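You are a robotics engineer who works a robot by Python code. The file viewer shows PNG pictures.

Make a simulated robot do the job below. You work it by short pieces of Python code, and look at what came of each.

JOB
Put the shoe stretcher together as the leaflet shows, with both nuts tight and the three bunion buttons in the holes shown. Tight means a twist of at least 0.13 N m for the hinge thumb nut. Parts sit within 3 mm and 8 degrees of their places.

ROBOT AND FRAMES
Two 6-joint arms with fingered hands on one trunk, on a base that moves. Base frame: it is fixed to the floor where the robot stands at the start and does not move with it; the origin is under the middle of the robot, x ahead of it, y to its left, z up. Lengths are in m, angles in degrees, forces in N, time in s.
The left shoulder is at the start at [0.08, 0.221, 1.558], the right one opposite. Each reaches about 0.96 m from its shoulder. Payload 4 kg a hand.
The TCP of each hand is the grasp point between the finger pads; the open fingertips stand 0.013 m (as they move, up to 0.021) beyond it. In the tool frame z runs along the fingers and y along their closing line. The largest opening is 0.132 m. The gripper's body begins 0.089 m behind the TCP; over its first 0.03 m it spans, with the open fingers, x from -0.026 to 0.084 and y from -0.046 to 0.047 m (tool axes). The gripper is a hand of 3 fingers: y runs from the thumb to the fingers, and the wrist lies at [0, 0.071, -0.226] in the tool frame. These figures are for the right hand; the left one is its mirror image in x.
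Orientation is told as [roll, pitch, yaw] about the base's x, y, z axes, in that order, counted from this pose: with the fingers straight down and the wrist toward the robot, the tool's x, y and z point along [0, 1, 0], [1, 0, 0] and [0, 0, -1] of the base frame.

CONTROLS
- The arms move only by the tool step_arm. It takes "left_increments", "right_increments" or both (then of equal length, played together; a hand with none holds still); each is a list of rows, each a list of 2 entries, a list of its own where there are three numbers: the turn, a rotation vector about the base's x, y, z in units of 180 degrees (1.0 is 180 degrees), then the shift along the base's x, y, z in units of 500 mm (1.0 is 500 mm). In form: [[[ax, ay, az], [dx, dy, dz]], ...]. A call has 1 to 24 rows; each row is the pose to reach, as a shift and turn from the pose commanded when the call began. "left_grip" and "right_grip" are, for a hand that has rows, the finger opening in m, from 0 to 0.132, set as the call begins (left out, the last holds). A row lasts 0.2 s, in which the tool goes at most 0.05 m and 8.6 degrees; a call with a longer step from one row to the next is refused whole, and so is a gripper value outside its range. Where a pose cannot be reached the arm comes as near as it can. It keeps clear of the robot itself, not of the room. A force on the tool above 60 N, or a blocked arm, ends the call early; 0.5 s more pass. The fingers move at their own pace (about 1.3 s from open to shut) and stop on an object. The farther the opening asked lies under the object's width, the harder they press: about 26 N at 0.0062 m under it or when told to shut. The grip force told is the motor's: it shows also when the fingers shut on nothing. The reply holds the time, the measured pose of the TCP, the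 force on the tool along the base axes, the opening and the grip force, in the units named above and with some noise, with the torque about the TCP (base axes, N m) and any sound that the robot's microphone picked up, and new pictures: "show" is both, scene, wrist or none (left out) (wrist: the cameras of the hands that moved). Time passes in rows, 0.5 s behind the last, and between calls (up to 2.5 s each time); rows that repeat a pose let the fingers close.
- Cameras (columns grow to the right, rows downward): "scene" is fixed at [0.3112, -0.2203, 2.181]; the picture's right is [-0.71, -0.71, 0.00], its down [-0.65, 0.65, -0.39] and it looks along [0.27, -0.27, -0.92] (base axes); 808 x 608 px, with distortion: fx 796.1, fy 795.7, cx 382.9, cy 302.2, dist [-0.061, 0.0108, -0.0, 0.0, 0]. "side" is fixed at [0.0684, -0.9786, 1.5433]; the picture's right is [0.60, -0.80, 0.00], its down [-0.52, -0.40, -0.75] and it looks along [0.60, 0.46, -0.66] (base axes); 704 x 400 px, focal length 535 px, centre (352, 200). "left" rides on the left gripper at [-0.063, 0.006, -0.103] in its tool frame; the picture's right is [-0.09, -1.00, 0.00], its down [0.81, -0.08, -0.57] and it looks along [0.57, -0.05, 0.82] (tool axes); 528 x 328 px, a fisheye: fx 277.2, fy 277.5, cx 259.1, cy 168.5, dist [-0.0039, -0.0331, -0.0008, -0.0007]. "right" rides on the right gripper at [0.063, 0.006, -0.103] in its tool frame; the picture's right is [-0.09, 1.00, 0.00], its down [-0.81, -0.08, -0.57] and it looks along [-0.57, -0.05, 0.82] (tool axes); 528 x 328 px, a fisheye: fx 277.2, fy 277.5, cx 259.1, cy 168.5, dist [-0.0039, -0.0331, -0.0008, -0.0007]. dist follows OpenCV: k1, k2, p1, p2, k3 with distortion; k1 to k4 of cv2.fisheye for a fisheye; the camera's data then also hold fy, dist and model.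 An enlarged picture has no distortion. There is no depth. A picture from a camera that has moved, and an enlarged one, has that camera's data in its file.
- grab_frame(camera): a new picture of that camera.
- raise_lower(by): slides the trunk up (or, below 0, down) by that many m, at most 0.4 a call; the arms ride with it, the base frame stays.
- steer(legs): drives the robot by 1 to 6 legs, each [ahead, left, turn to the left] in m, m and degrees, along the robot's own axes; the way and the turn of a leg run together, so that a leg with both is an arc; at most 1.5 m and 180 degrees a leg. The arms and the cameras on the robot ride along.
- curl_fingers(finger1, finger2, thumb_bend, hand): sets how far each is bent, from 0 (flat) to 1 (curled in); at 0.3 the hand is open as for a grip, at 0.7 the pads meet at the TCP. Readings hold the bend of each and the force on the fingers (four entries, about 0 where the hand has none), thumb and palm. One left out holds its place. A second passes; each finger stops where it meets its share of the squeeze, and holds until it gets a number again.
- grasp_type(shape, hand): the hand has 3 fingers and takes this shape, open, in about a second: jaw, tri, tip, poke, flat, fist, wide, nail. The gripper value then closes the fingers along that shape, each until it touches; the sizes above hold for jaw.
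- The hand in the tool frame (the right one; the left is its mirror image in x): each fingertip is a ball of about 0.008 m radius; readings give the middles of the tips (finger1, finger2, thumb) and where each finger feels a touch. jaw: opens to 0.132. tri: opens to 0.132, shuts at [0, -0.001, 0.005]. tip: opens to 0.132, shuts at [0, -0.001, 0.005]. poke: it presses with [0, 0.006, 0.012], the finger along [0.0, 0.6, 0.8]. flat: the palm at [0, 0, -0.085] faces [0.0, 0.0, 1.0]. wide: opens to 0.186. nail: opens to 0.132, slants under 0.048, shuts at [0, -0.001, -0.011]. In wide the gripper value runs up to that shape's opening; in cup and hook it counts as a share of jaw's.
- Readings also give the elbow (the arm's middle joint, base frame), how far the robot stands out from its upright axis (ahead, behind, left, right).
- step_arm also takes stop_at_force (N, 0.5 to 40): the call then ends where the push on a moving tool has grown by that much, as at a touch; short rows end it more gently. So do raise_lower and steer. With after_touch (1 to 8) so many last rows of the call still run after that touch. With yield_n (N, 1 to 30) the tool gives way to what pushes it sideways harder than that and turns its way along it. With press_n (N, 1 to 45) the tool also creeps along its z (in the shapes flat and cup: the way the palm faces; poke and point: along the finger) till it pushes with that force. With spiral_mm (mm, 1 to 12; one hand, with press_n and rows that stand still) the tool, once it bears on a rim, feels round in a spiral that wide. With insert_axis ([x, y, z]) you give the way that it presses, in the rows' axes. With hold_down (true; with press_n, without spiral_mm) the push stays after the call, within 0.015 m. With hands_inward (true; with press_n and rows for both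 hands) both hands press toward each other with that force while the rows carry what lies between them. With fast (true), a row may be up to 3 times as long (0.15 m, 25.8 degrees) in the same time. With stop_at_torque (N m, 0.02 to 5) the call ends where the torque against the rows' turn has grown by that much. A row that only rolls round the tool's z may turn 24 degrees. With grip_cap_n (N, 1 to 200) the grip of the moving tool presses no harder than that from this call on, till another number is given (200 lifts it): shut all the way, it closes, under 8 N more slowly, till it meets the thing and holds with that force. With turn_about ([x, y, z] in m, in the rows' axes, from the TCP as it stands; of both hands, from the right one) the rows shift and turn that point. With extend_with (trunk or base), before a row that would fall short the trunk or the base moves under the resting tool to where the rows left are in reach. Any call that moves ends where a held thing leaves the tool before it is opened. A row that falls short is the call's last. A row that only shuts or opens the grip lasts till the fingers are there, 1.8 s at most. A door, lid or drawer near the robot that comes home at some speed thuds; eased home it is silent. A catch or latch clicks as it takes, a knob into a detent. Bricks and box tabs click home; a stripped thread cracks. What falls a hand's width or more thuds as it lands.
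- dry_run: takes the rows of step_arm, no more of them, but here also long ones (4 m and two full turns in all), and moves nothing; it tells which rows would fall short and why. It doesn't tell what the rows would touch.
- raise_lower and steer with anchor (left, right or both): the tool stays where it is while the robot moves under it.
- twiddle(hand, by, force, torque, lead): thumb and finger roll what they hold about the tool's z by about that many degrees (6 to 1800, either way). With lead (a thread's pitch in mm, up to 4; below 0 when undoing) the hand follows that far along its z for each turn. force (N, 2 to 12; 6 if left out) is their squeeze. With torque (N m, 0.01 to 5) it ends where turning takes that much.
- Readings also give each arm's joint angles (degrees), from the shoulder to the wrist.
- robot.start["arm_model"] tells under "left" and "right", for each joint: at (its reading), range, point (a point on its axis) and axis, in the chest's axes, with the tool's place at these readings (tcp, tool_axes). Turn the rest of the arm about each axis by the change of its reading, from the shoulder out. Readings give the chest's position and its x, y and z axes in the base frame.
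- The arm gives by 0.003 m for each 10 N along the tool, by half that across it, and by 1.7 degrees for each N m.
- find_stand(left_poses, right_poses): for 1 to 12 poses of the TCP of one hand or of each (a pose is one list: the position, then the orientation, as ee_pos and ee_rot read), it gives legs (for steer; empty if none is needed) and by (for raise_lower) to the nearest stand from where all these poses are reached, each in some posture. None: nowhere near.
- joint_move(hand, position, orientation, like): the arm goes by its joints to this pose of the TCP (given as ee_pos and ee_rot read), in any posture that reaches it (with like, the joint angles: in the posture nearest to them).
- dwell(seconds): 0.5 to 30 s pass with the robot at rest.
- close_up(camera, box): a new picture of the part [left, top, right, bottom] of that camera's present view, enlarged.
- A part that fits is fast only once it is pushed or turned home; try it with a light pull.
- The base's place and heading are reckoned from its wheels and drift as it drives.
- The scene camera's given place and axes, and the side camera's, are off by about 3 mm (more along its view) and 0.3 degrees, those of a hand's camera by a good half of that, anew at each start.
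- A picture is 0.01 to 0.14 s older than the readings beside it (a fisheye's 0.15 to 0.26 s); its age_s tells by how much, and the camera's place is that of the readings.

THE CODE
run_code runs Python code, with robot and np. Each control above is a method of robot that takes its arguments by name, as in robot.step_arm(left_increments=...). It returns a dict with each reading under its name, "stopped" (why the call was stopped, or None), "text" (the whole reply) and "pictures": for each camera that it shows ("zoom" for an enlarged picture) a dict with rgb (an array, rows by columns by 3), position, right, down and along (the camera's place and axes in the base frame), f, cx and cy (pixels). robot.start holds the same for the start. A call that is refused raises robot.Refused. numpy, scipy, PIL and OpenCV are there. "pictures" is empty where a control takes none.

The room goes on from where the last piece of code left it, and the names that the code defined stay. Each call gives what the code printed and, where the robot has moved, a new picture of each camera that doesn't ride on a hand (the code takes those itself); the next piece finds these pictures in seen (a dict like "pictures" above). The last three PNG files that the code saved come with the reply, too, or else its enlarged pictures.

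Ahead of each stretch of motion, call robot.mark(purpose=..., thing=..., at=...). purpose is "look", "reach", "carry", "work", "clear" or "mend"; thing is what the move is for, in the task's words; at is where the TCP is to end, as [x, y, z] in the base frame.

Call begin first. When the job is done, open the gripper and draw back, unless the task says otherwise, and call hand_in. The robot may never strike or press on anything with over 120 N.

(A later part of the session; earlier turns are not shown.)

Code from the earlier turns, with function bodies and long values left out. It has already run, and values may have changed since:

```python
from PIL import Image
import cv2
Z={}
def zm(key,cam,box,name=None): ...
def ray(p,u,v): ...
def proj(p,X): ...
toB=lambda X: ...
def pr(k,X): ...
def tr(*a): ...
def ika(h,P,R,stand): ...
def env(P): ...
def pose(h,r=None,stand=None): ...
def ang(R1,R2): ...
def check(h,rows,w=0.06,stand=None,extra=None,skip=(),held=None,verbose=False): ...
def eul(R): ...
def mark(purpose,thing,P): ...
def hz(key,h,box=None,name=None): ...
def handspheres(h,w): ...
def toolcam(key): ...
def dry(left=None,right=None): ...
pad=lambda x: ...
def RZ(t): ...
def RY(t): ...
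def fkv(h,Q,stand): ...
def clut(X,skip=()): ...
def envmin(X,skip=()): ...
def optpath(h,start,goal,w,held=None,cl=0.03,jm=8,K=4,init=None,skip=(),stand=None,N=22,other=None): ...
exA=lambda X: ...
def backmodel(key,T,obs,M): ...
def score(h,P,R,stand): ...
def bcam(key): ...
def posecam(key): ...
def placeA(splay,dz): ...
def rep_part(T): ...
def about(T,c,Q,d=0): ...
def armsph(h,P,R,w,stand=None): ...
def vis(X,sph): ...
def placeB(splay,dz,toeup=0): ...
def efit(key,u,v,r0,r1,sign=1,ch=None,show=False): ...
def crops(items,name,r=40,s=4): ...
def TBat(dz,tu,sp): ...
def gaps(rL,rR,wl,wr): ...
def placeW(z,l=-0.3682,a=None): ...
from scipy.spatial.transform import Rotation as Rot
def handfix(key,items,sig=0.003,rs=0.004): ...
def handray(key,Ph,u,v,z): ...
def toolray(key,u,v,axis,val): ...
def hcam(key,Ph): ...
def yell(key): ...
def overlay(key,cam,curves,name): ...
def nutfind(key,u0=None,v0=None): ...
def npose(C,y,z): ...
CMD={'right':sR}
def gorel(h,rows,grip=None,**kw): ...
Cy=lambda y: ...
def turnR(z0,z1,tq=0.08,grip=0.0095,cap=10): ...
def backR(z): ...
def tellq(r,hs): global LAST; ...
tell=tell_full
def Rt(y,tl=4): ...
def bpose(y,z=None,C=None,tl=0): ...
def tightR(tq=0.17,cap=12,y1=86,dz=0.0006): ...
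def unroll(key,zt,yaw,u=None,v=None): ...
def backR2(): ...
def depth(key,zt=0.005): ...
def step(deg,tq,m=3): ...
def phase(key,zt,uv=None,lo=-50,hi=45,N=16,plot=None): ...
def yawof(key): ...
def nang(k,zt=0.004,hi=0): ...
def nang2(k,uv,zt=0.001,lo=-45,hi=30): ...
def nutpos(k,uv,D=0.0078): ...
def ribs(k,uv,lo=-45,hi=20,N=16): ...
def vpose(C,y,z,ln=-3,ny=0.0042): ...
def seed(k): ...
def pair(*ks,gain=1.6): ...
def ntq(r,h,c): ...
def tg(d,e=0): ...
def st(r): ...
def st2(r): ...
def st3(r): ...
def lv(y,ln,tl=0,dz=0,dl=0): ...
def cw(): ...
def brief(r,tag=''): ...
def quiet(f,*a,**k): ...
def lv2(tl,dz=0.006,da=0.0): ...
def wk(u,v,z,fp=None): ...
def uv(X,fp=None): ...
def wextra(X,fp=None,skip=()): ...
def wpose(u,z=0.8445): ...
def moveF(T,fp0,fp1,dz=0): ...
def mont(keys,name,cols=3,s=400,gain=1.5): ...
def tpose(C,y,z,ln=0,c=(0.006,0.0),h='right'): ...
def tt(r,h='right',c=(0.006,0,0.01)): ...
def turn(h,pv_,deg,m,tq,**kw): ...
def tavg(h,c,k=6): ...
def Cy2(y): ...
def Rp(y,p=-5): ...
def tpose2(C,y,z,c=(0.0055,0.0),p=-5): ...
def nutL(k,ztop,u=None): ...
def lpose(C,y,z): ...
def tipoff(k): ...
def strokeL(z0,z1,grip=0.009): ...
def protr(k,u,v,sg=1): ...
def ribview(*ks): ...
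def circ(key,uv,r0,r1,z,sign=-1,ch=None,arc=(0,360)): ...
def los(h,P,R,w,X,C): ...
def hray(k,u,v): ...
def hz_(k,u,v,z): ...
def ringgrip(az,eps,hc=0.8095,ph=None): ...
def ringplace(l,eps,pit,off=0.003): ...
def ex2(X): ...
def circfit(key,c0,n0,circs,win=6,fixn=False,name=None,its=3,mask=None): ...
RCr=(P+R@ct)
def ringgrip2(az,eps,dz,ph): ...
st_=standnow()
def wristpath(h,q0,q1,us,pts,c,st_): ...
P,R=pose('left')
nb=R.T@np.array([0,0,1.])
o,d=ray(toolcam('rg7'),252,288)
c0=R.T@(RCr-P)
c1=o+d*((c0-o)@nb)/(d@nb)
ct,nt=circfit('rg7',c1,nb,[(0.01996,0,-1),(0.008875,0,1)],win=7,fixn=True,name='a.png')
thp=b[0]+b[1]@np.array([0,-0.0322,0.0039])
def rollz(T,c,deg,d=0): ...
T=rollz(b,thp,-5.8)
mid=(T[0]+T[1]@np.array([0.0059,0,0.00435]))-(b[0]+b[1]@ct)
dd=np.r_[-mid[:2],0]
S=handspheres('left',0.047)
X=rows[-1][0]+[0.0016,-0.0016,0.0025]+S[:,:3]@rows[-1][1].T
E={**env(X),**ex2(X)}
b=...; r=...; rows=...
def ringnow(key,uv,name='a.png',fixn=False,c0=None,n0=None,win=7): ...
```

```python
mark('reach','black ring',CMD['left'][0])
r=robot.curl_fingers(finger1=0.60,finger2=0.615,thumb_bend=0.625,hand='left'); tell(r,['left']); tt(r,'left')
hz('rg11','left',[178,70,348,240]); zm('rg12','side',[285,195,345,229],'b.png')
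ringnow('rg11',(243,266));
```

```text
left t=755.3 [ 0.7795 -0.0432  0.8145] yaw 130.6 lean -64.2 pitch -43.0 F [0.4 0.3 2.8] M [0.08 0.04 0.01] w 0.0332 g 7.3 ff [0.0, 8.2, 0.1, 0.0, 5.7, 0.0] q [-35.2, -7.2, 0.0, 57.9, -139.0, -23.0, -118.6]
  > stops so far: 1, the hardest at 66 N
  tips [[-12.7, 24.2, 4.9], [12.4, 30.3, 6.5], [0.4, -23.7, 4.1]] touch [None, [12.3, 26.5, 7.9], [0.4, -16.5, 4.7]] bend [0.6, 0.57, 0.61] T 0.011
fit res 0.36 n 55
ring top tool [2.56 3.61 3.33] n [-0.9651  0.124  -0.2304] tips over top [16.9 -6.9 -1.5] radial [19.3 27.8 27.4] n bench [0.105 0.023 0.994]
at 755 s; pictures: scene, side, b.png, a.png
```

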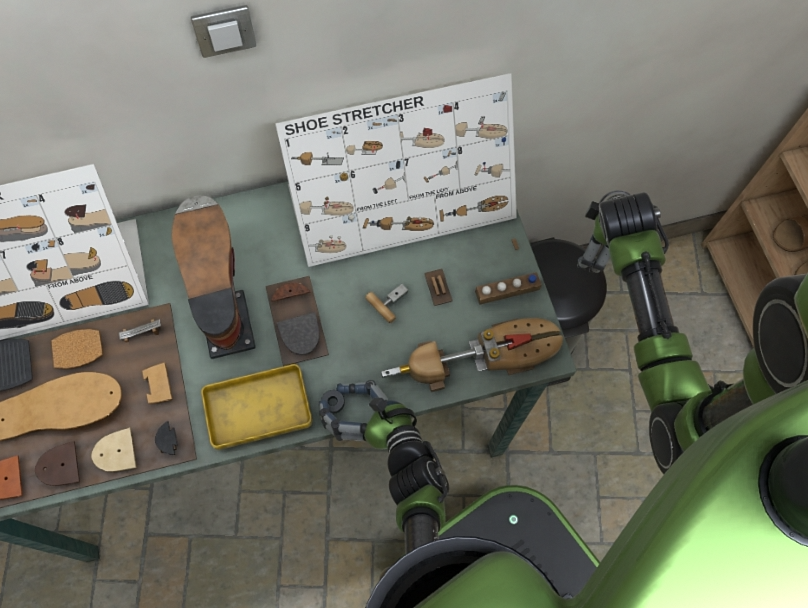

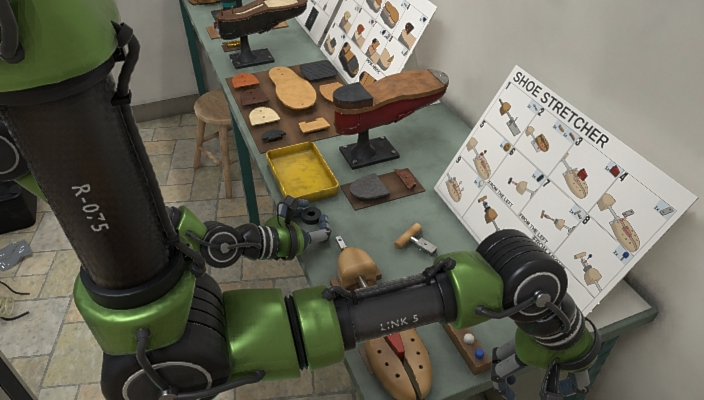

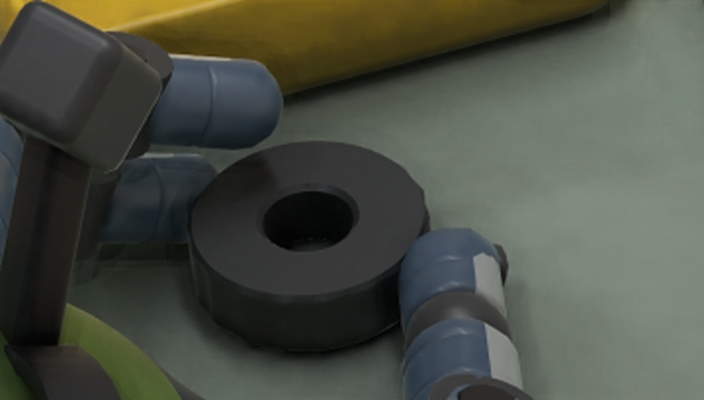

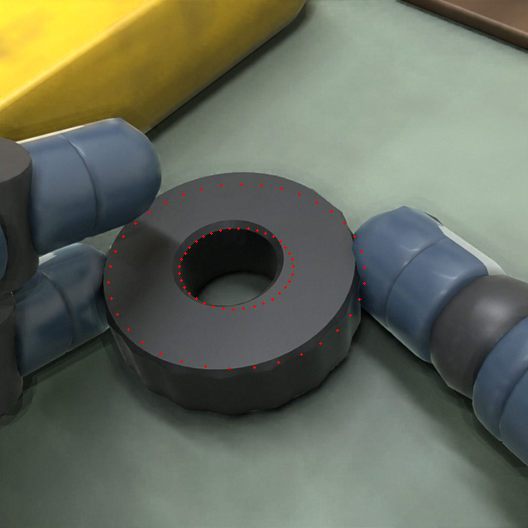

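```python
cR,nR=ringnow('rg11',(229,262),c0=np.array([0.0035,0.003,0.004]),win=8); ringnow('rg9',(242,267),name='b.png',c0=np.array([0.0035,0.003,0.004]),win=8);
```

```text
fit res 0.22 n 116
ring top tool [2.69 4.98 4.85] n [-0.9277  0.1964 -0.3174] tips over top [18.  -4.6 -3.3] radial [16.8 26.8 28.6] n bench [-0.014  0.016  1.   ]
fit res 0.17 n 107
ring top tool [2.75 3.19 4.22] n [-0.9293  0.1888 -0.3174] tips over top [17.2 -4.6 -3.5] radial [16.3 26.7 28.7] n bench [-0.009  0.011  1.   ]
at 755 s; pictures: a.png, b.png
```

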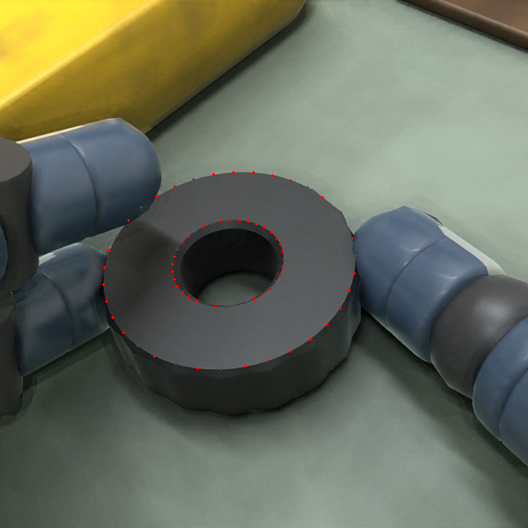

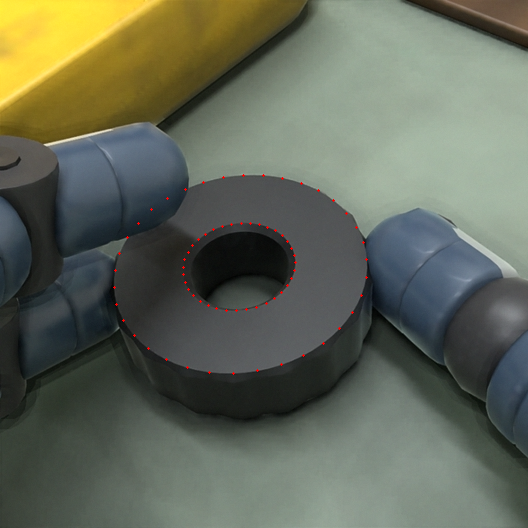

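```python
CMD['left']=pose('left'); b=CMD['left']
rows=[(b[0]+[0,0,z],b[1]) for z in (0.003,0.008,0.014)]
mark('carry','black ring',rows[-1][0]); r=gorel('left',rows); tt(r,'left')
hz('rg13','left',[178,70,348,240]); cR,nR=ringnow('rg13',(229,262),c0=cR,n0=nR,win=8)
```

```text
left t=756.3 [ 0.7791 -0.0437  0.8275] yaw 130.5 lean -64.0 pitch -43.0 F [ 0.5  0.3 -0.3] M [ 0.04 -0.02  0.01] w 0.0334 g 6.6 ff [0.0, 6.0, 0.1, 0.0, 6.0, 0.1] q [-35.3, -9.2, 0.0, 62.9, -133.8, -20.7, -124.0]
  > left joints allow a turn about the tool's z of: [0.0, -60.0]
  > stops so far: 1, the hardest at 66 N
  tips [[-12.7, 24.2, 4.9], [11.7, 28.5, 6.4], [0.2, -23.2, 3.1]] touch [None, [10.8, 24.3, 5.3], [0.6, -15.5, 5.0]] bend [0.6, 0.57, 0.61] T 0.012
fit res 0.16 n 118
ring top tool [2.79 4.46 4.48] n [-0.9242  0.2067 -0.3213] tips over top [18.3 -3.9 -2.9] radial [17.2 25.4 27.7] n bench [-0.024  0.024  0.999]
at 756 s; pictures: scene, side, a.png
```

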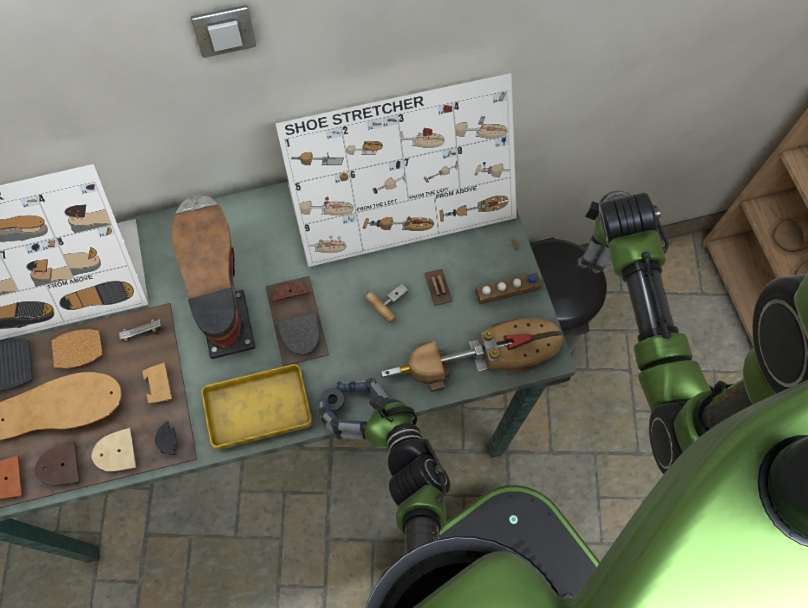

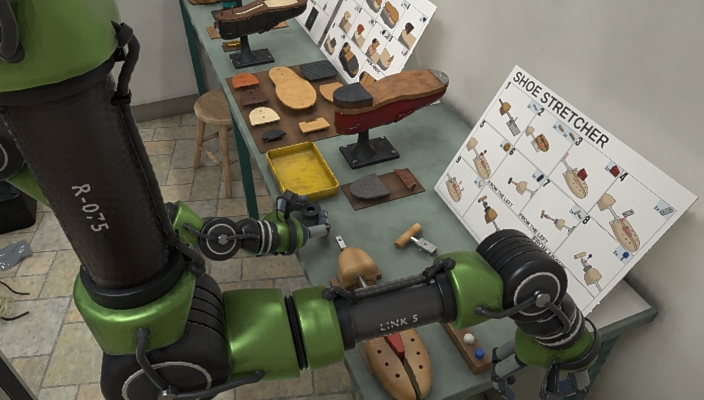

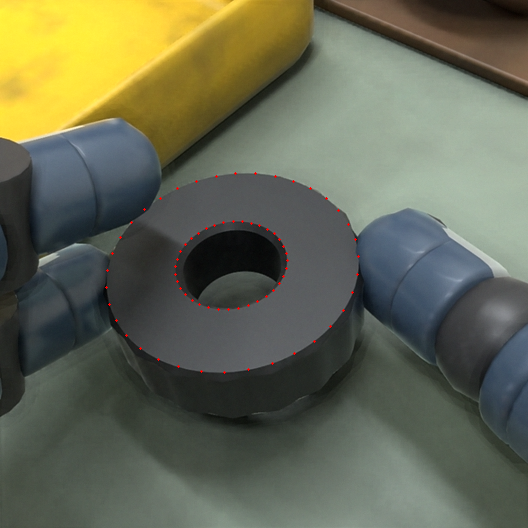

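```python
UAX=np.array([0.0105,1,0]); UAX/=np.linalg.norm(UAX); SH0=np.array([0.80035,-0.1365,0.8258])
def ringpose(s,c,nn,pit=0):
    "pose with the ring's outer face s beyond the shank's end (toward +l)"
    e=np.array([0.0118,0.053,0.002]); e-=nn*(e@nn); e/=np.linalg.norm(e); A=np.c_[nn,e,np.cross(nn,e)]
    eb=np.cross(UAX,[0,0,-1.]); eb=Rot.from_rotvec(UAX*np.radians(pit)).as_matrix()@eb
    R=np.c_[UAX,eb,np.cross(UAX,eb)]@A.T; return SH0+UAX*s-R@c,R
PI=ringpose(0.012+0.012,cR,nR); print(PI[0],eul(PI[1]),[s[0].round() for s in ika('left',*PI,st_)])
b=CMD['left']; q0=ika('left',*b,st_)[0][0]; q1=ika('left',*PI,st_)[1][0]; cm=cR-nR*0.006
X0=b[0]+b[1]@cm; X1=PI[0]+PI[1]@cm
m=int(np.ceil(ang(b[1],PI[1])/7.2))+2; wt=np.ones(m); wt[0]=0.55; wt[-1]=0.4; wt[-2]=0.75; us=np.cumsum(wt)/wt.sum()
pts=[X0+(X1-X0)*(u**2*(3-2*u))**1.3+np.array([0,0,0.022])*np.sin(np.pi*u)**0.9 if u<0.9999 else X1 for u in us]
rows,Qs=wristpath('left',q0,q1,us,pts,cm,st_); rows[-1]=PI
check('left',rows,0.036,extra=ex2,verbose=True); print([round(ang(a_[1],b_[1]),1) for a_,b_ in zip([b]+rows,rows)])
th=np.radians(np.arange(0,360,15)); e1=np.cross(nR,[0,1,0]); e1/=np.linalg.norm(e1); e2=np.cross(nR,e1)
ringpts=np.vstack([cR-nR*o_+0.0207*(np.outer(np.cos(th),e1)+np.outer(np.sin(th),e2)) for o_ in (0,0.012)])
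print([round(min(float(v.min()) for v in {**env(T[0]+ringpts@T[1].T),**ex2(T[0]+ringpts@T[1].T)}.values()),4) for T in rows]); dry(left=rows)
```

```text
[ 0.8057 -0.1095  0.8293] yaw 167.5 lean 18.7 pitch 2.1 [array([-12.,   5.,  72.,  40., -48., 146.]), array([ -12.,    5.,   72., -140.,   48.,  -34.])]
0 [ 0.7796 -0.0426  0.8321] [ -33.  -10.   66. -135.  -18. -120.] 29 (0.0149, 'table', 16) [ 0.33 -0.08  1.15]
1 [ 0.7799 -0.0422  0.8375] [ -31.  -12.   71. -136.  -13. -114.] 28 (0.0179, 'table', 16) [ 0.31 -0.08  1.15]
2 [ 0.7807 -0.0431  0.8423] [ -29.  -13.   75. -136.   -8. -108.] 28 (0.0206, 'table', 16) [ 0.31 -0.08  1.15]
3 [ 0.7819 -0.0455  0.8463] [ -27.  -14.   79. -137.   -4. -102.] 27 (0.0231, 'table', 16) [ 0.3  -0.08  1.15]
4 [ 0.7835 -0.0494  0.8496] [ -26.  -14.   82. -135.    1.  -98.] 29 (0.0253, 'table', 16) [ 0.3  -0.08  1.15]
5 [ 0.7856 -0.0548  0.8521] [ -24.  -14.   85. -137.    5.  -90.] 27 (0.027, 'table', 16) [ 0.3  -0.08  1.15]
6 [ 0.788  -0.0614  0.8537] [ -22.  -14.   86. -137.   10.  -84.] 27 (0.0283, 'table', 16) [ 0.3  -0.08  1.15]
7 [ 0.7906 -0.0688  0.8542] [ -21.  -13.   88. -138.   15.  -78.] 26 (0.029, 'table', 16) [ 0.3  -0.08  1.15]
8 [ 0.7935 -0.0768  0.8538] [ -20.  -12.   88. -138.   19.  -72.] 26 (0.0292, 'table', 16) [ 0.31 -0.08  1.15]
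9 [ 0.7964 -0.0848  0.8524] [ -18.  -10.   88. -138.   24.  -66.] 26 (0.0289, 'table', 16) [ 0.32 -0.08  1.15]
10 [ 0.7991 -0.0925  0.8499] [ -17.   -8.   87. -139.   29.  -60.] 25 (0.028, 'table', 16) [ 0.34 -0.08  1.15]
11 [ 0.8016 -0.0993  0.8465] [ -16.   -6.   85. -139.   33.  -54.] 25 (0.0267, 'table', 16) [ 0.35 -0.08  1.14]
12 [ 0.8036 -0.1048  0.8422] [ -15.   -3.   82. -139.   38.  -47.] 25 (0.0231, 'table', 22) [ 0.37 -0.08  1.15]
13 [ 0.8051 -0.1083  0.8369] [ -14.    1.   79. -140.   42.  -41.] 24 (0.0183, 'table', 22) [ 0.39 -0.08  1.15]
14 [ 0.8056 -0.1095  0.8323] [ -13.    4.   75. -140.   46.  -37.] 24 (0.0146, 'table', 22) [ 0.41 -0.07  1.15]
15 [ 0.8057 -0.1095  0.8293] [ -12.    5.   72. -140.   48.  -34.] 24 (0.0123, 'table', 22) [ 0.42 -0.07  1.15]
left 16 rows; margin 24, min elbow 66, max dq 8, clearance (0.0123, 'table', 22, 15) end q [ -12.    5.   72. -140.   48.  -34.]
[np.float64(4.1), np.float64(7.2), np.float64(7.0), np.float64(6.8), np.float64(6.6), np.float64(6.5), np.float64(6.5), np.float64(6.4), np.float64(6.5), np.float64(6.6), np.float64(6.7), np.float64(7.0), np.float64(7.4), np.float64(8.0), np.float64(6.6), np.float64(3.8)]
[0.015, 0.0176, 0.0198, 0.0216, 0.0232, 0.0243, 0.0249, 0.0248, 0.0241, 0.0228, 0.0208, 0.0182, 0.0149, 0.0112, 0.0079, 0.0056]
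every row is in reach
at 756 s; pictures: scene, side
```

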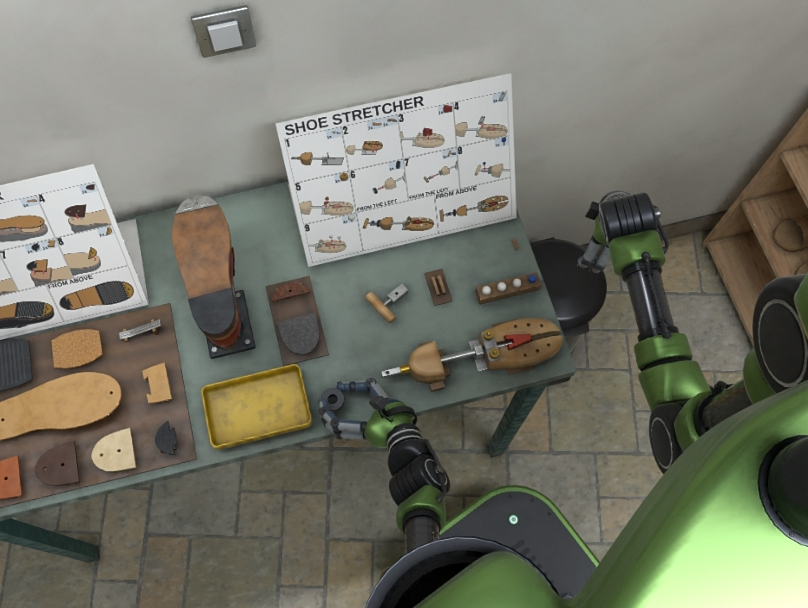

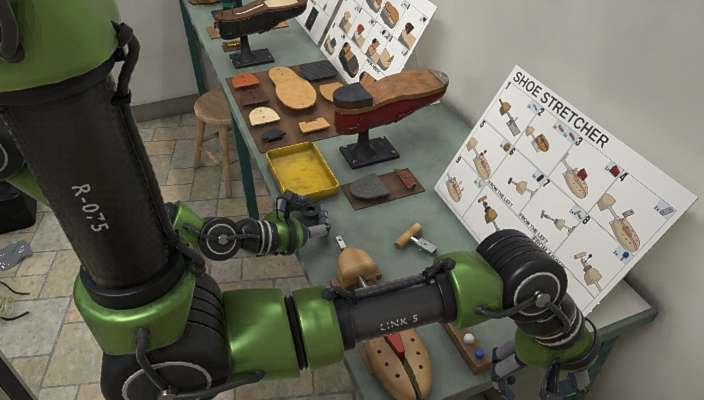

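```python
mark('carry','black ring',PI[0]); r=gorel('left',rows); tt(r,'left')
hz('rg14','left',[158,70,368,280]); cR2,nR2=ringnow('rg14',tuple(proj(toolcam('rg14'),cR[None])[0]),c0=cR,n0=nR,win=7)
zm('rg15','scene',[345,345,425,405],'b.png'); zm('rg16','side',[302,212,372,252],'c.png')
```

```text
left t=760.0 [ 0.8053 -0.1108  0.8274] yaw 167.4 lean 19.0 pitch 2.2 F [ 0.2 -0.5  0.1] M [ 0.01  0.02 -0.02] w 0.0334 g 6.6 ff [0.1, 5.9, 0.1, 0.1, 6.0, 0.0] q [-12.0, 4.5, 0.0, 72.9, -140.0, 47.9, -34.5]
  > left joints allow a turn about the tool's z of: [140.0, -20.0]
  > stops so far: 1, the hardest at 66 N
  tips [[-12.7, 24.2, 4.9], [11.7, 28.5, 6.4], [0.2, -23.2, 3.1]] touch [None, [10.6, 24.1, 5.7], [0.7, -16.6, 4.7]] bend [0.6, 0.57, 0.61] T -0.022
fit res 0.22 n 55
ring top tool [3.   4.39 4.96] n [-0.9254  0.1988 -0.3228] tips over top [18.5 -3.7 -2.3] radial [17.2 25.4 27.7] n bench [ 0.02   1.    -0.003]
at 760 s; pictures: scene, side, a.png, b.png, c.png
```

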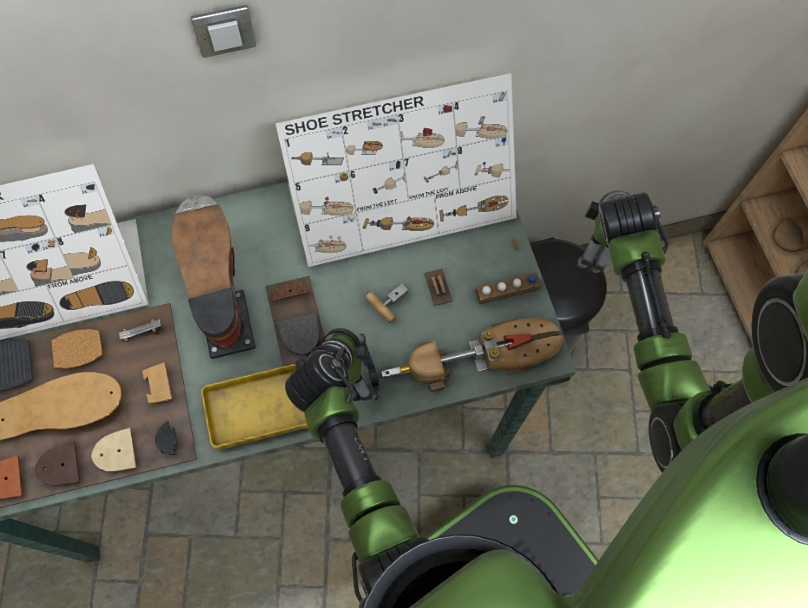

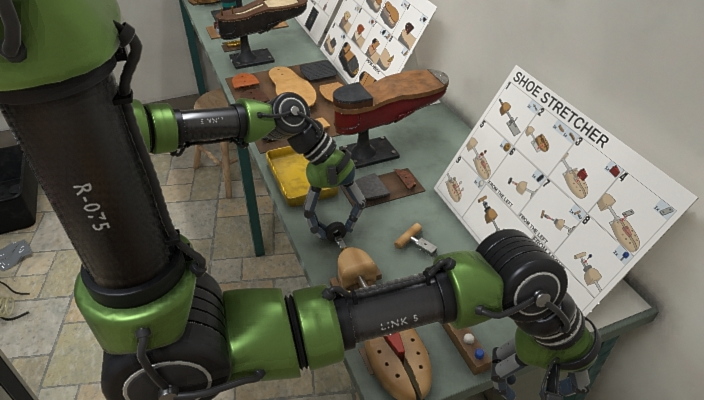

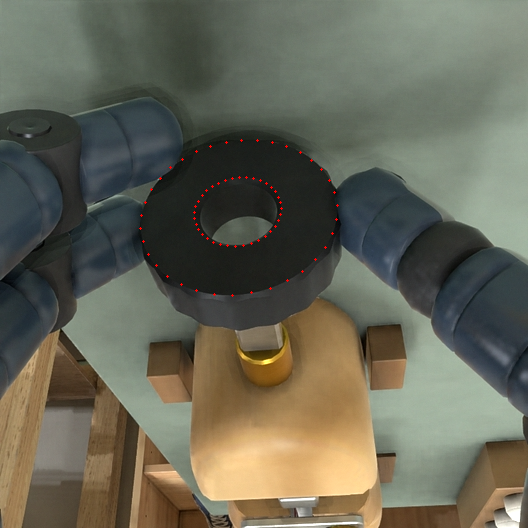

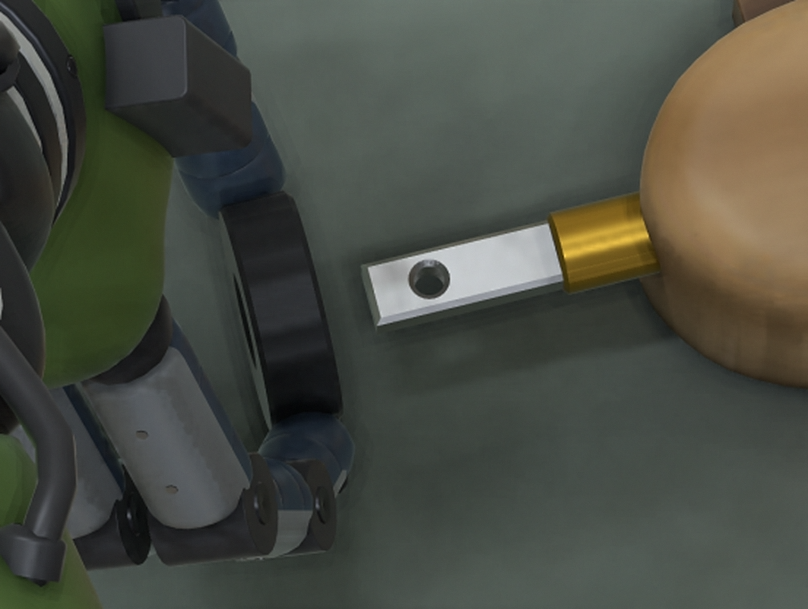

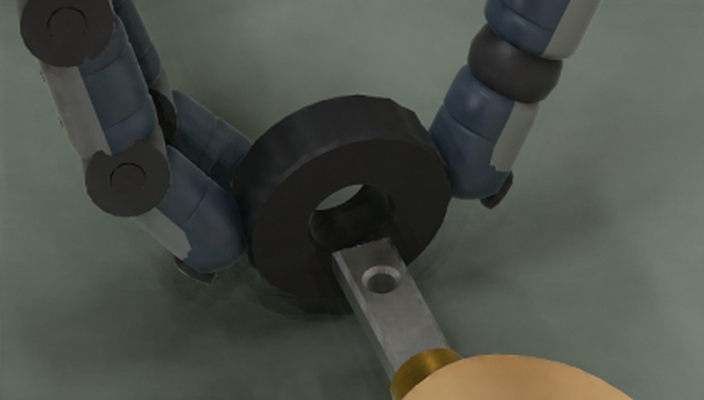

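```python
zm('rg17','scene',[358,358,398,388]); zm('rg18','side',[320,218,358,246])
def ringmodel(C,nn):
    e1=np.cross(nn,[0,0,1.]); e1/=np.linalg.norm(e1); e2=np.cross(e1,nn); th=np.radians(np.arange(0,360,6.)); ci=np.outer(np.cos(th),e1)+np.outer(np.sin(th),e2)
    return [C+ci*0.01996,C-nn*0.012+ci*0.01996,C+ci*0.008875,C-nn*0.012+ci*0.008875]
def over(key,lists,name,gain=2.2,gam=0.8):
    im=np.clip(255*(Z[key]['rgb']/255.*gain)**gam,0,255).astype(np.uint8).copy()
    for L,col in zip(lists,[(255,0,0),(0,255,0),(255,0,255),(0,200,255),(255,255,0)]*4):
        for p in pr(key,L): cv2.circle(im,(int(round(p[0]*8)),int(round(p[1]*8))),8,col,-1,cv2.LINE_AA,3)
    Image.fromarray(im).save(name)
P,R=pose('left'); C=P+R@cR2; print(C)
over('rg17',ringmodel(C,R@nR2),'a.png'); over('rg18',ringmodel(C,R@nR2),'b.png')
```

```text
[ 0.8001 -0.1142  0.8235]
at 760 s; pictures: a.png, b.png
```

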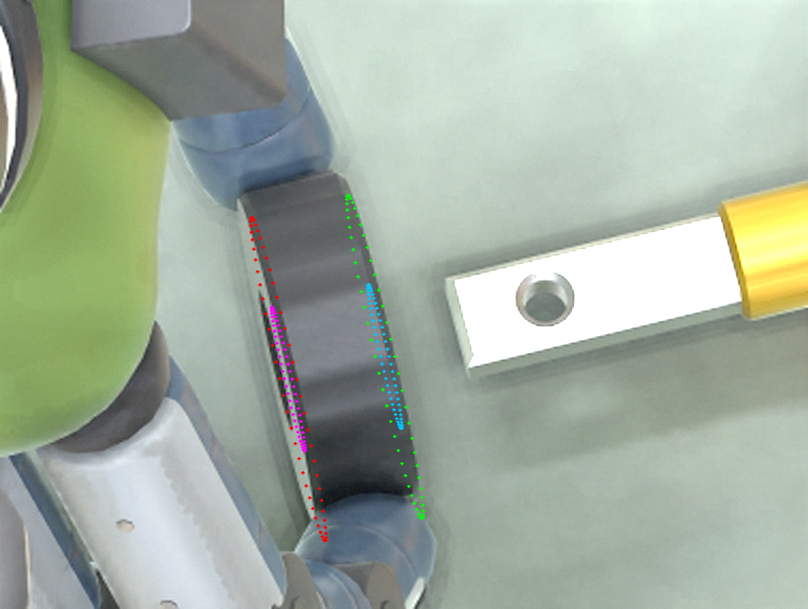

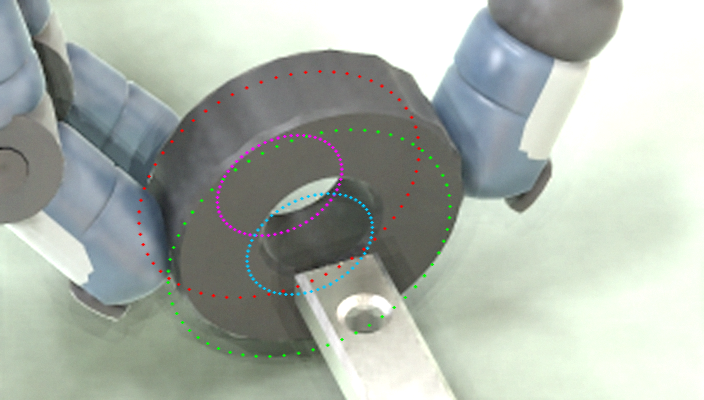

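```python
p1=pr('rg17',C)[0]+[-10,-17]; p2=pr('rg18',C)[0]+[7,-16.5]
Ct,e=tr('rg17',*p1,'rg18',*p2); print(Ct,e,(Ct-C)*1000)
over('rg17',ringmodel(Ct,UAX),'a.png'); over('rg18',ringmodel(Ct,UAX),'b.png')
print('axis at that l',SH0+UAX*(Ct[1]-SH0[1]))
```

```text
[ 0.8017 -0.1135  0.8255] [0.22, 0.22] [1.5509 0.7687 1.9609]
axis at that l [ 0.8006 -0.1135  0.8258]
at 760 s; pictures: a.png, b.png
```

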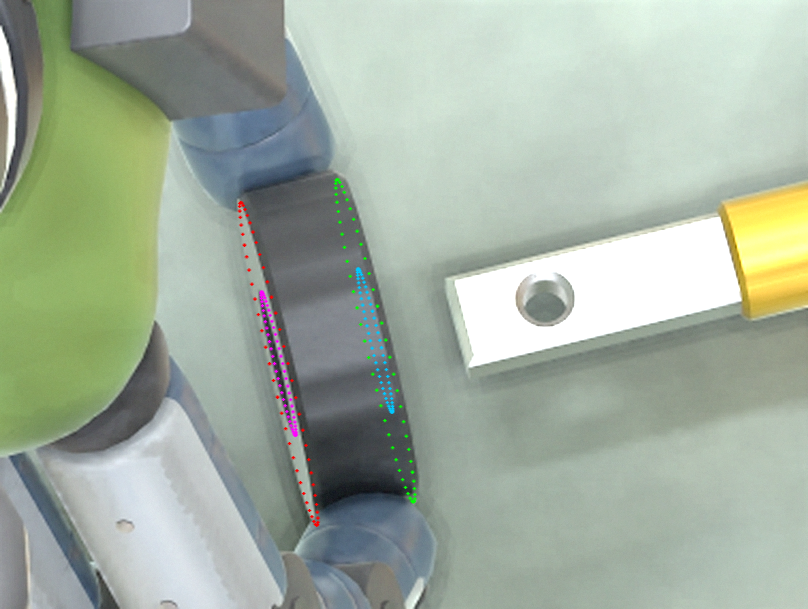

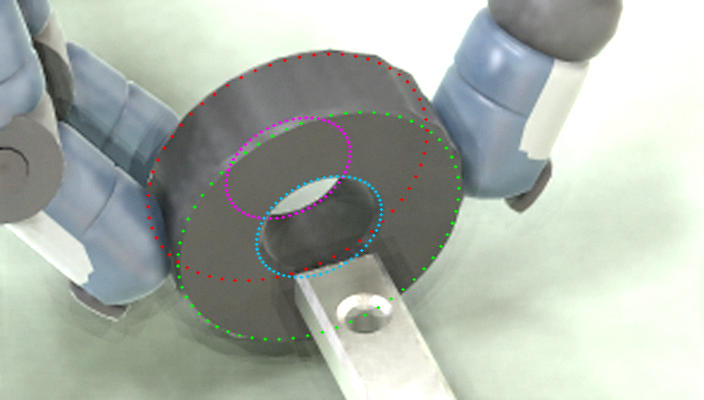

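```python
zm('lfG','scene',[446,203,474,224],'c.png')
zm('rg19','scene',[378,355,418,385]); zm('rg20','side',[330,232,368,260])
th=np.radians(np.arange(0,360,8.)); e1=np.cross(UAX,[0,0,1.]); ci=np.outer(np.cos(th),e1)+np.outer(np.sin(th),[0,0,1.])
bush=[SH0+UAX*s+ci*0.0075 for s in (-0.0342,-0.0495)]
sq=np.array([[-6,2.3],[-4.8,3.5],[4.8,3.5],[6,2.3],[6,-2.3],[4.8,-3.5],[-4.8,-3.5],[-6,-2.3]])/1000
shank=[SH0+UAX*s+np.outer(sq[:,0],e1)+np.outer(sq[:,1],[0,0,1.]) for s in (0,-0.0335)]
over('rg19',bush+shank,'a.png',1.3,1); over('rg20',bush+shank,'b.png',1.5,1)
```

```text
at 760 s; pictures: c.png, a.png, b.png
```

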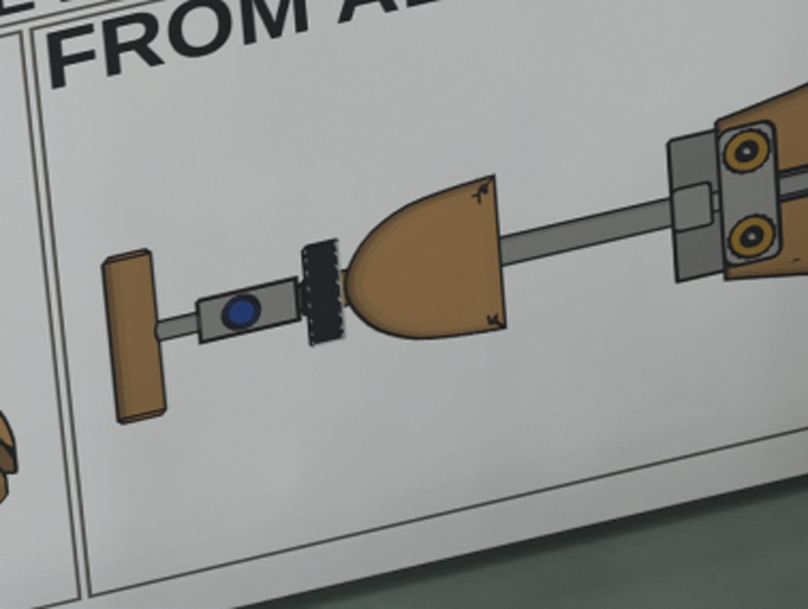

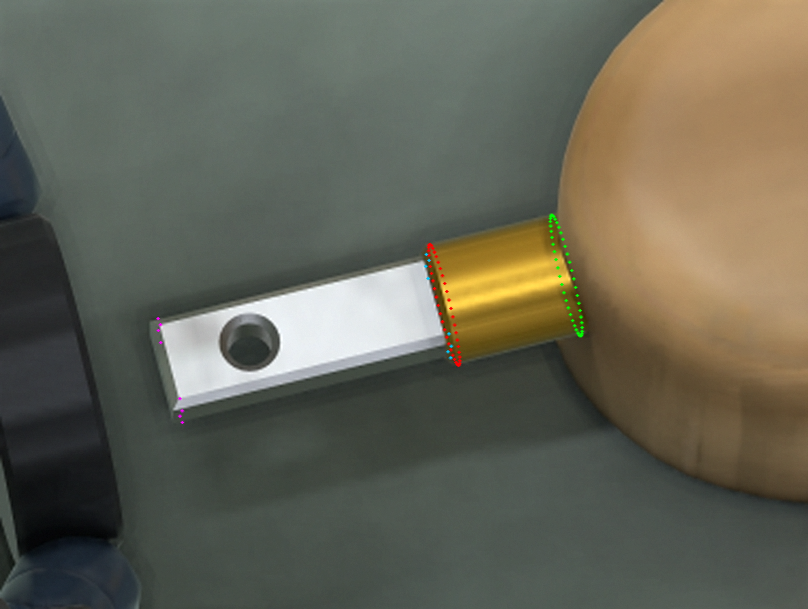

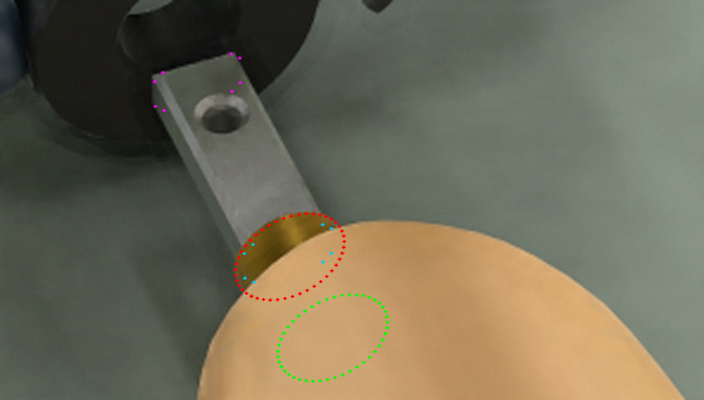

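```python
b=CMD['left']; dl=SH0+UAX*(Ct[1]-SH0[1])-Ct; print(dl)
ss=[0.003,0.008,0.013,0.018,0.023,0.028,0.033,0.038,0.0415]
rows=[(b[0]+dl*min(1,s/0.007)-UAX*s,b[1]) for s in ss]
check('left',rows+[(b[0]+dl-UAX*0.058,b[1])],0.036,extra=ex2,skip=('w_rod',))
mark('carry','black ring',b[0]+dl-UAX*0.0575); r=gorel('left',rows,stop_at_force=3); tt(r,'left')
zm('rg21','scene',[378,355,418,385]); zm('rg22','side',[326,224,372,260])
Cp=SH0+UAX*(Ct[1]-SH0[1]-0.0415); over('rg21',ringmodel(Cp,UAX),'a.png'); over('rg22',ringmodel(Cp,UAX),'b.png')
```

```text
[-0.0011 -0.      0.0003]
left 10 rows; margin 19, min elbow 73, max dq 3, clearance (0.0049, 'w_heel', 16, 9) end q [ -20.    4.   74. -145.   43.  -25.]
left t=762.3 [ 0.8031 -0.1511  0.8283] yaw 167.3 lean 18.9 pitch 2.3 F [-0.  -0.1  0.4] M [ 0.   -0.02 -0.01] w 0.0334 g 6.4 ff [0.0, 6.0, 0.0, 0.0, 6.0, 0.0] q [-18.0, 3.5, 0.0, 74.2, -143.3, 44.4, -28.0]
  > left joints allow a turn about the tool's z of: [140.0, -10.0]
  > stops so far: 1, the hardest at 66 N
  tips [[-12.7, 24.2, 4.9], [11.7, 28.5, 6.4], [0.2, -23.2, 3.1]] touch [None, [11.6, 23.9, 4.8], [0.2, -16.3, 5.3]] bend [0.6, 0.57, 0.61] T -0.010
at 762 s; pictures: scene, side, a.png, b.png
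```

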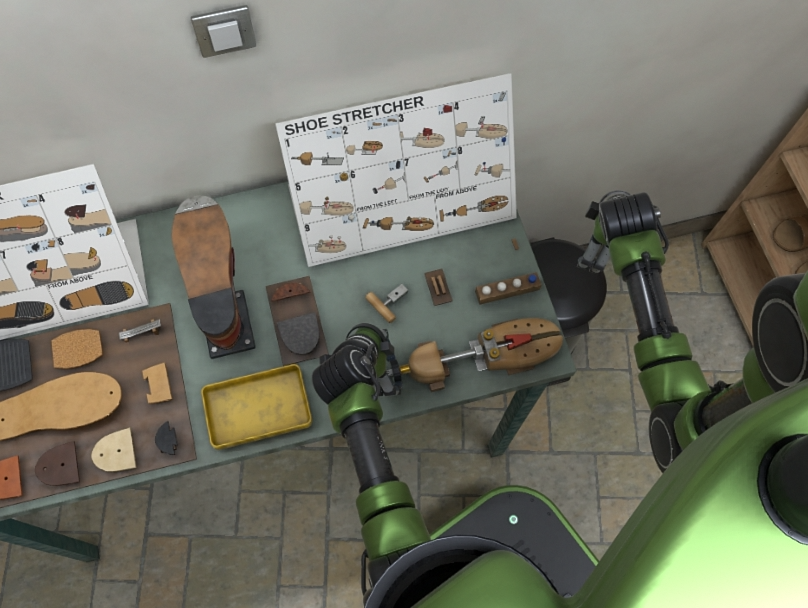

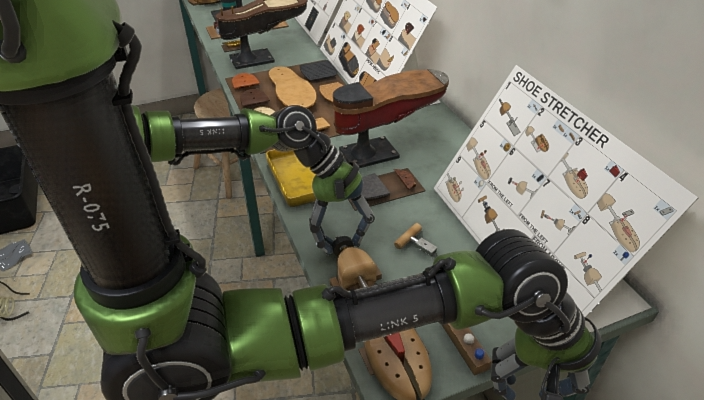

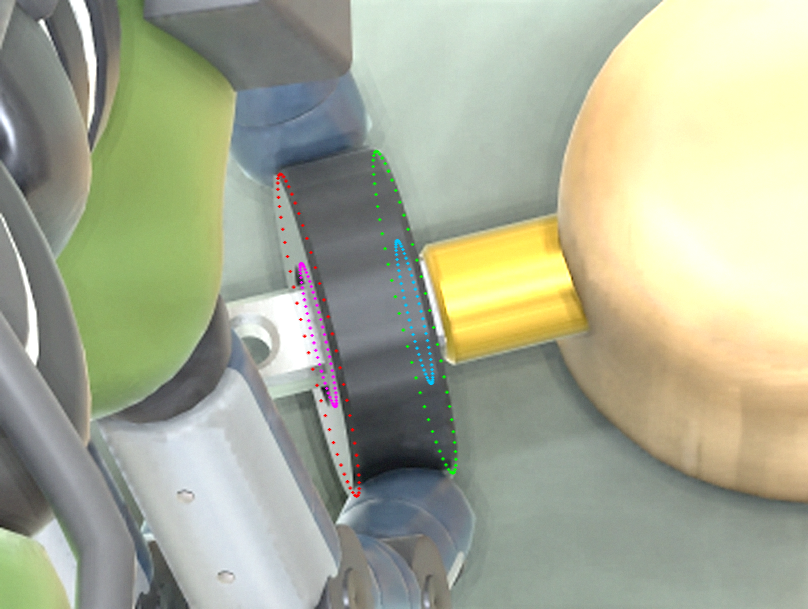

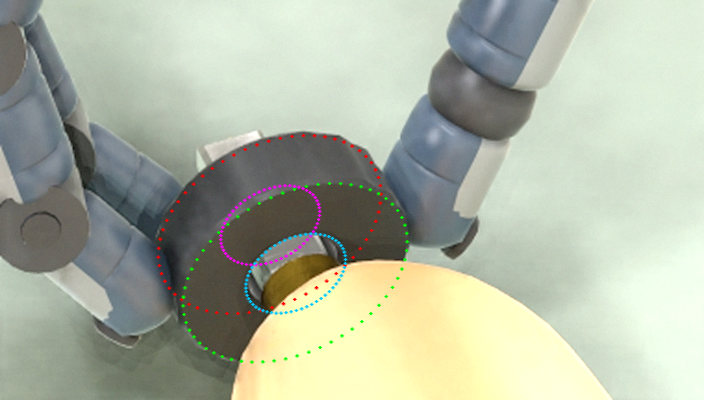

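```python
b=CMD['left']; rows=[(b[0]-UAX*s,b[1]) for s in np.linspace(0.002,0.0162,8)]
r=gorel('left',rows,stop_at_force=4); tt(r,'left')
zm('rg23','scene',[378,355,418,385]); zm('rg24','side',[326,224,372,260])
Cp=SH0+UAX*(-0.0347); over('rg23',ringmodel(Cp,UAX),'a.png'); over('rg24',ringmodel(Cp,UAX),'b.png'); hz('rg25','left',[178,70,348,240]); ringnow('rg25',tuple(proj(toolcam('rg25'),cR2[None])[0]),name='c.png',c0=cR2,n0=nR2);
```

```text
left t=764.5 [ 0.8014 -0.1669  0.8284] yaw 167.3 lean 18.9 pitch 2.3 F [-1.8  0.3 -2.3] M [ 0.04 -0.    0.01] w 0.0347 g 5.8 ff [0.0, 6.2, 0.1, 0.1, 5.1, 0.0] q [-20.4, 3.2, 0.0, 74.6, -144.9, 43.1, -25.1]
  > left joints allow a turn about the tool's z of: [140.0, -10.0]
  > stops so far: 1, the hardest at 66 N
  tips [[-12.7, 24.2, 4.9], [11.6, 25.3, 5.9], [0.5, -24.1, 2.9]] touch [None, [10.8, 21.0, 4.4], [0.9, -18.8, 3.7]] bend [0.6, 0.6, 0.6] T 0.026
fit res 0.90 n 43
ring top tool [1.24 4.85 2.47] n [-0.8984  0.2741 -0.3432] tips over top [17.  -4.9 -7.4] radial [16.9 22.7 28. ] n bench [-0.057  0.998  0.023]
at 765 s; pictures: scene, side, a.png, b.png, c.png
```

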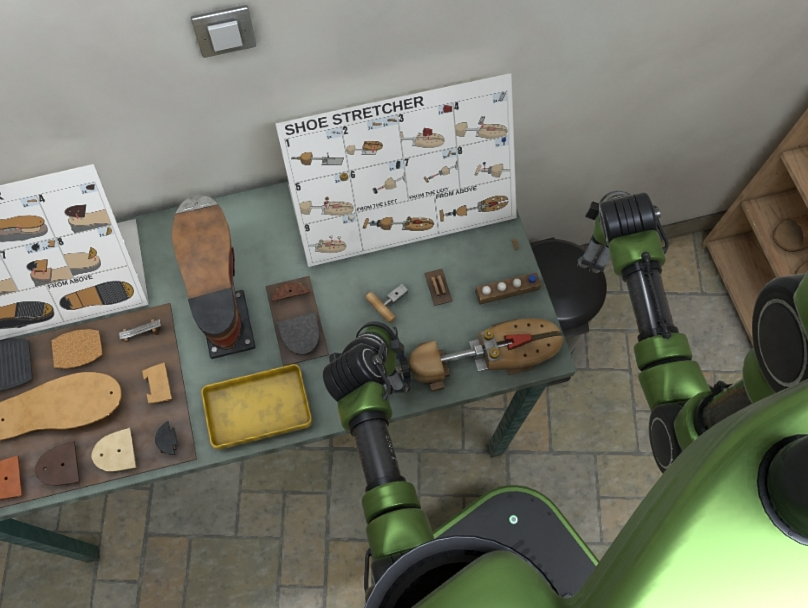

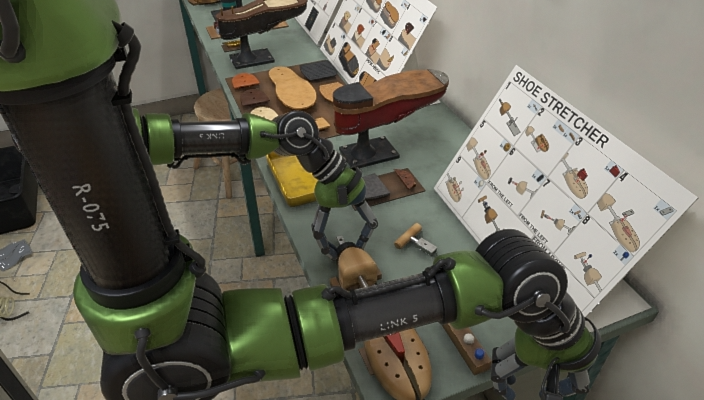

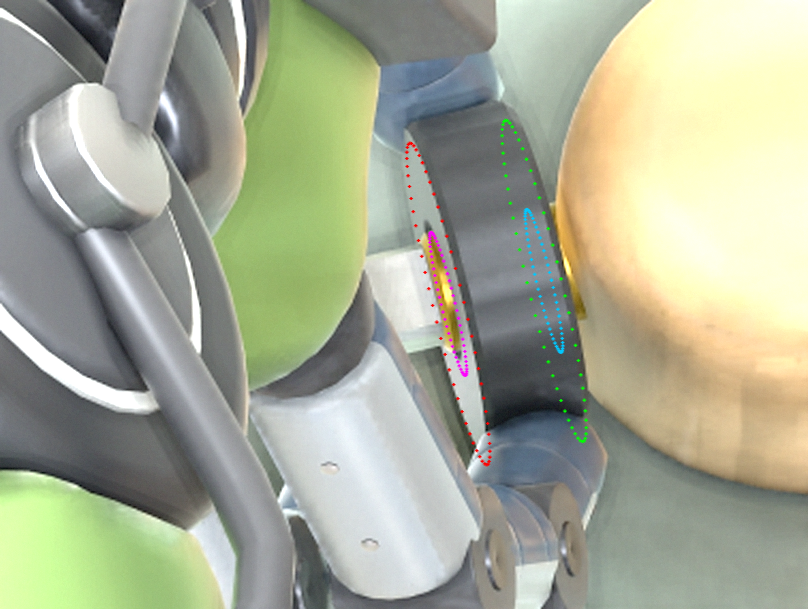

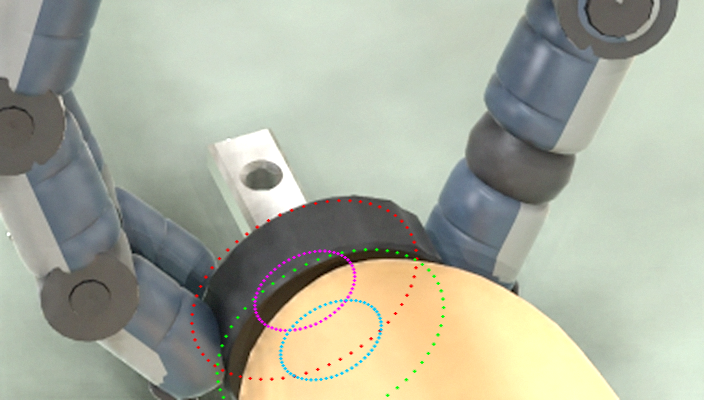

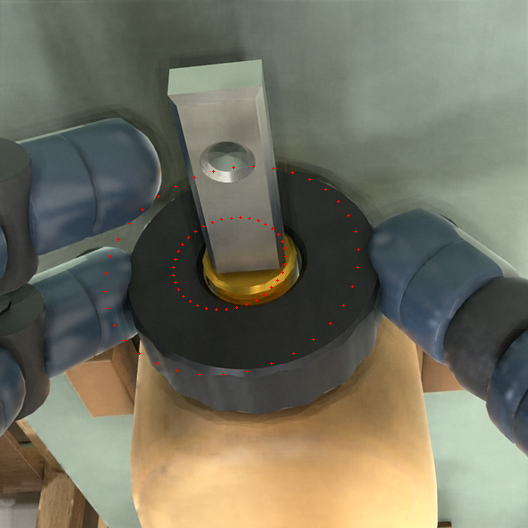

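```python
zm('hd1','scene',[358,275,418,330],'a.png'); zm('hd2','side',[388,218,448,258],'b.png')
```

```text
at 765 s; pictures: a.png, b.png
```

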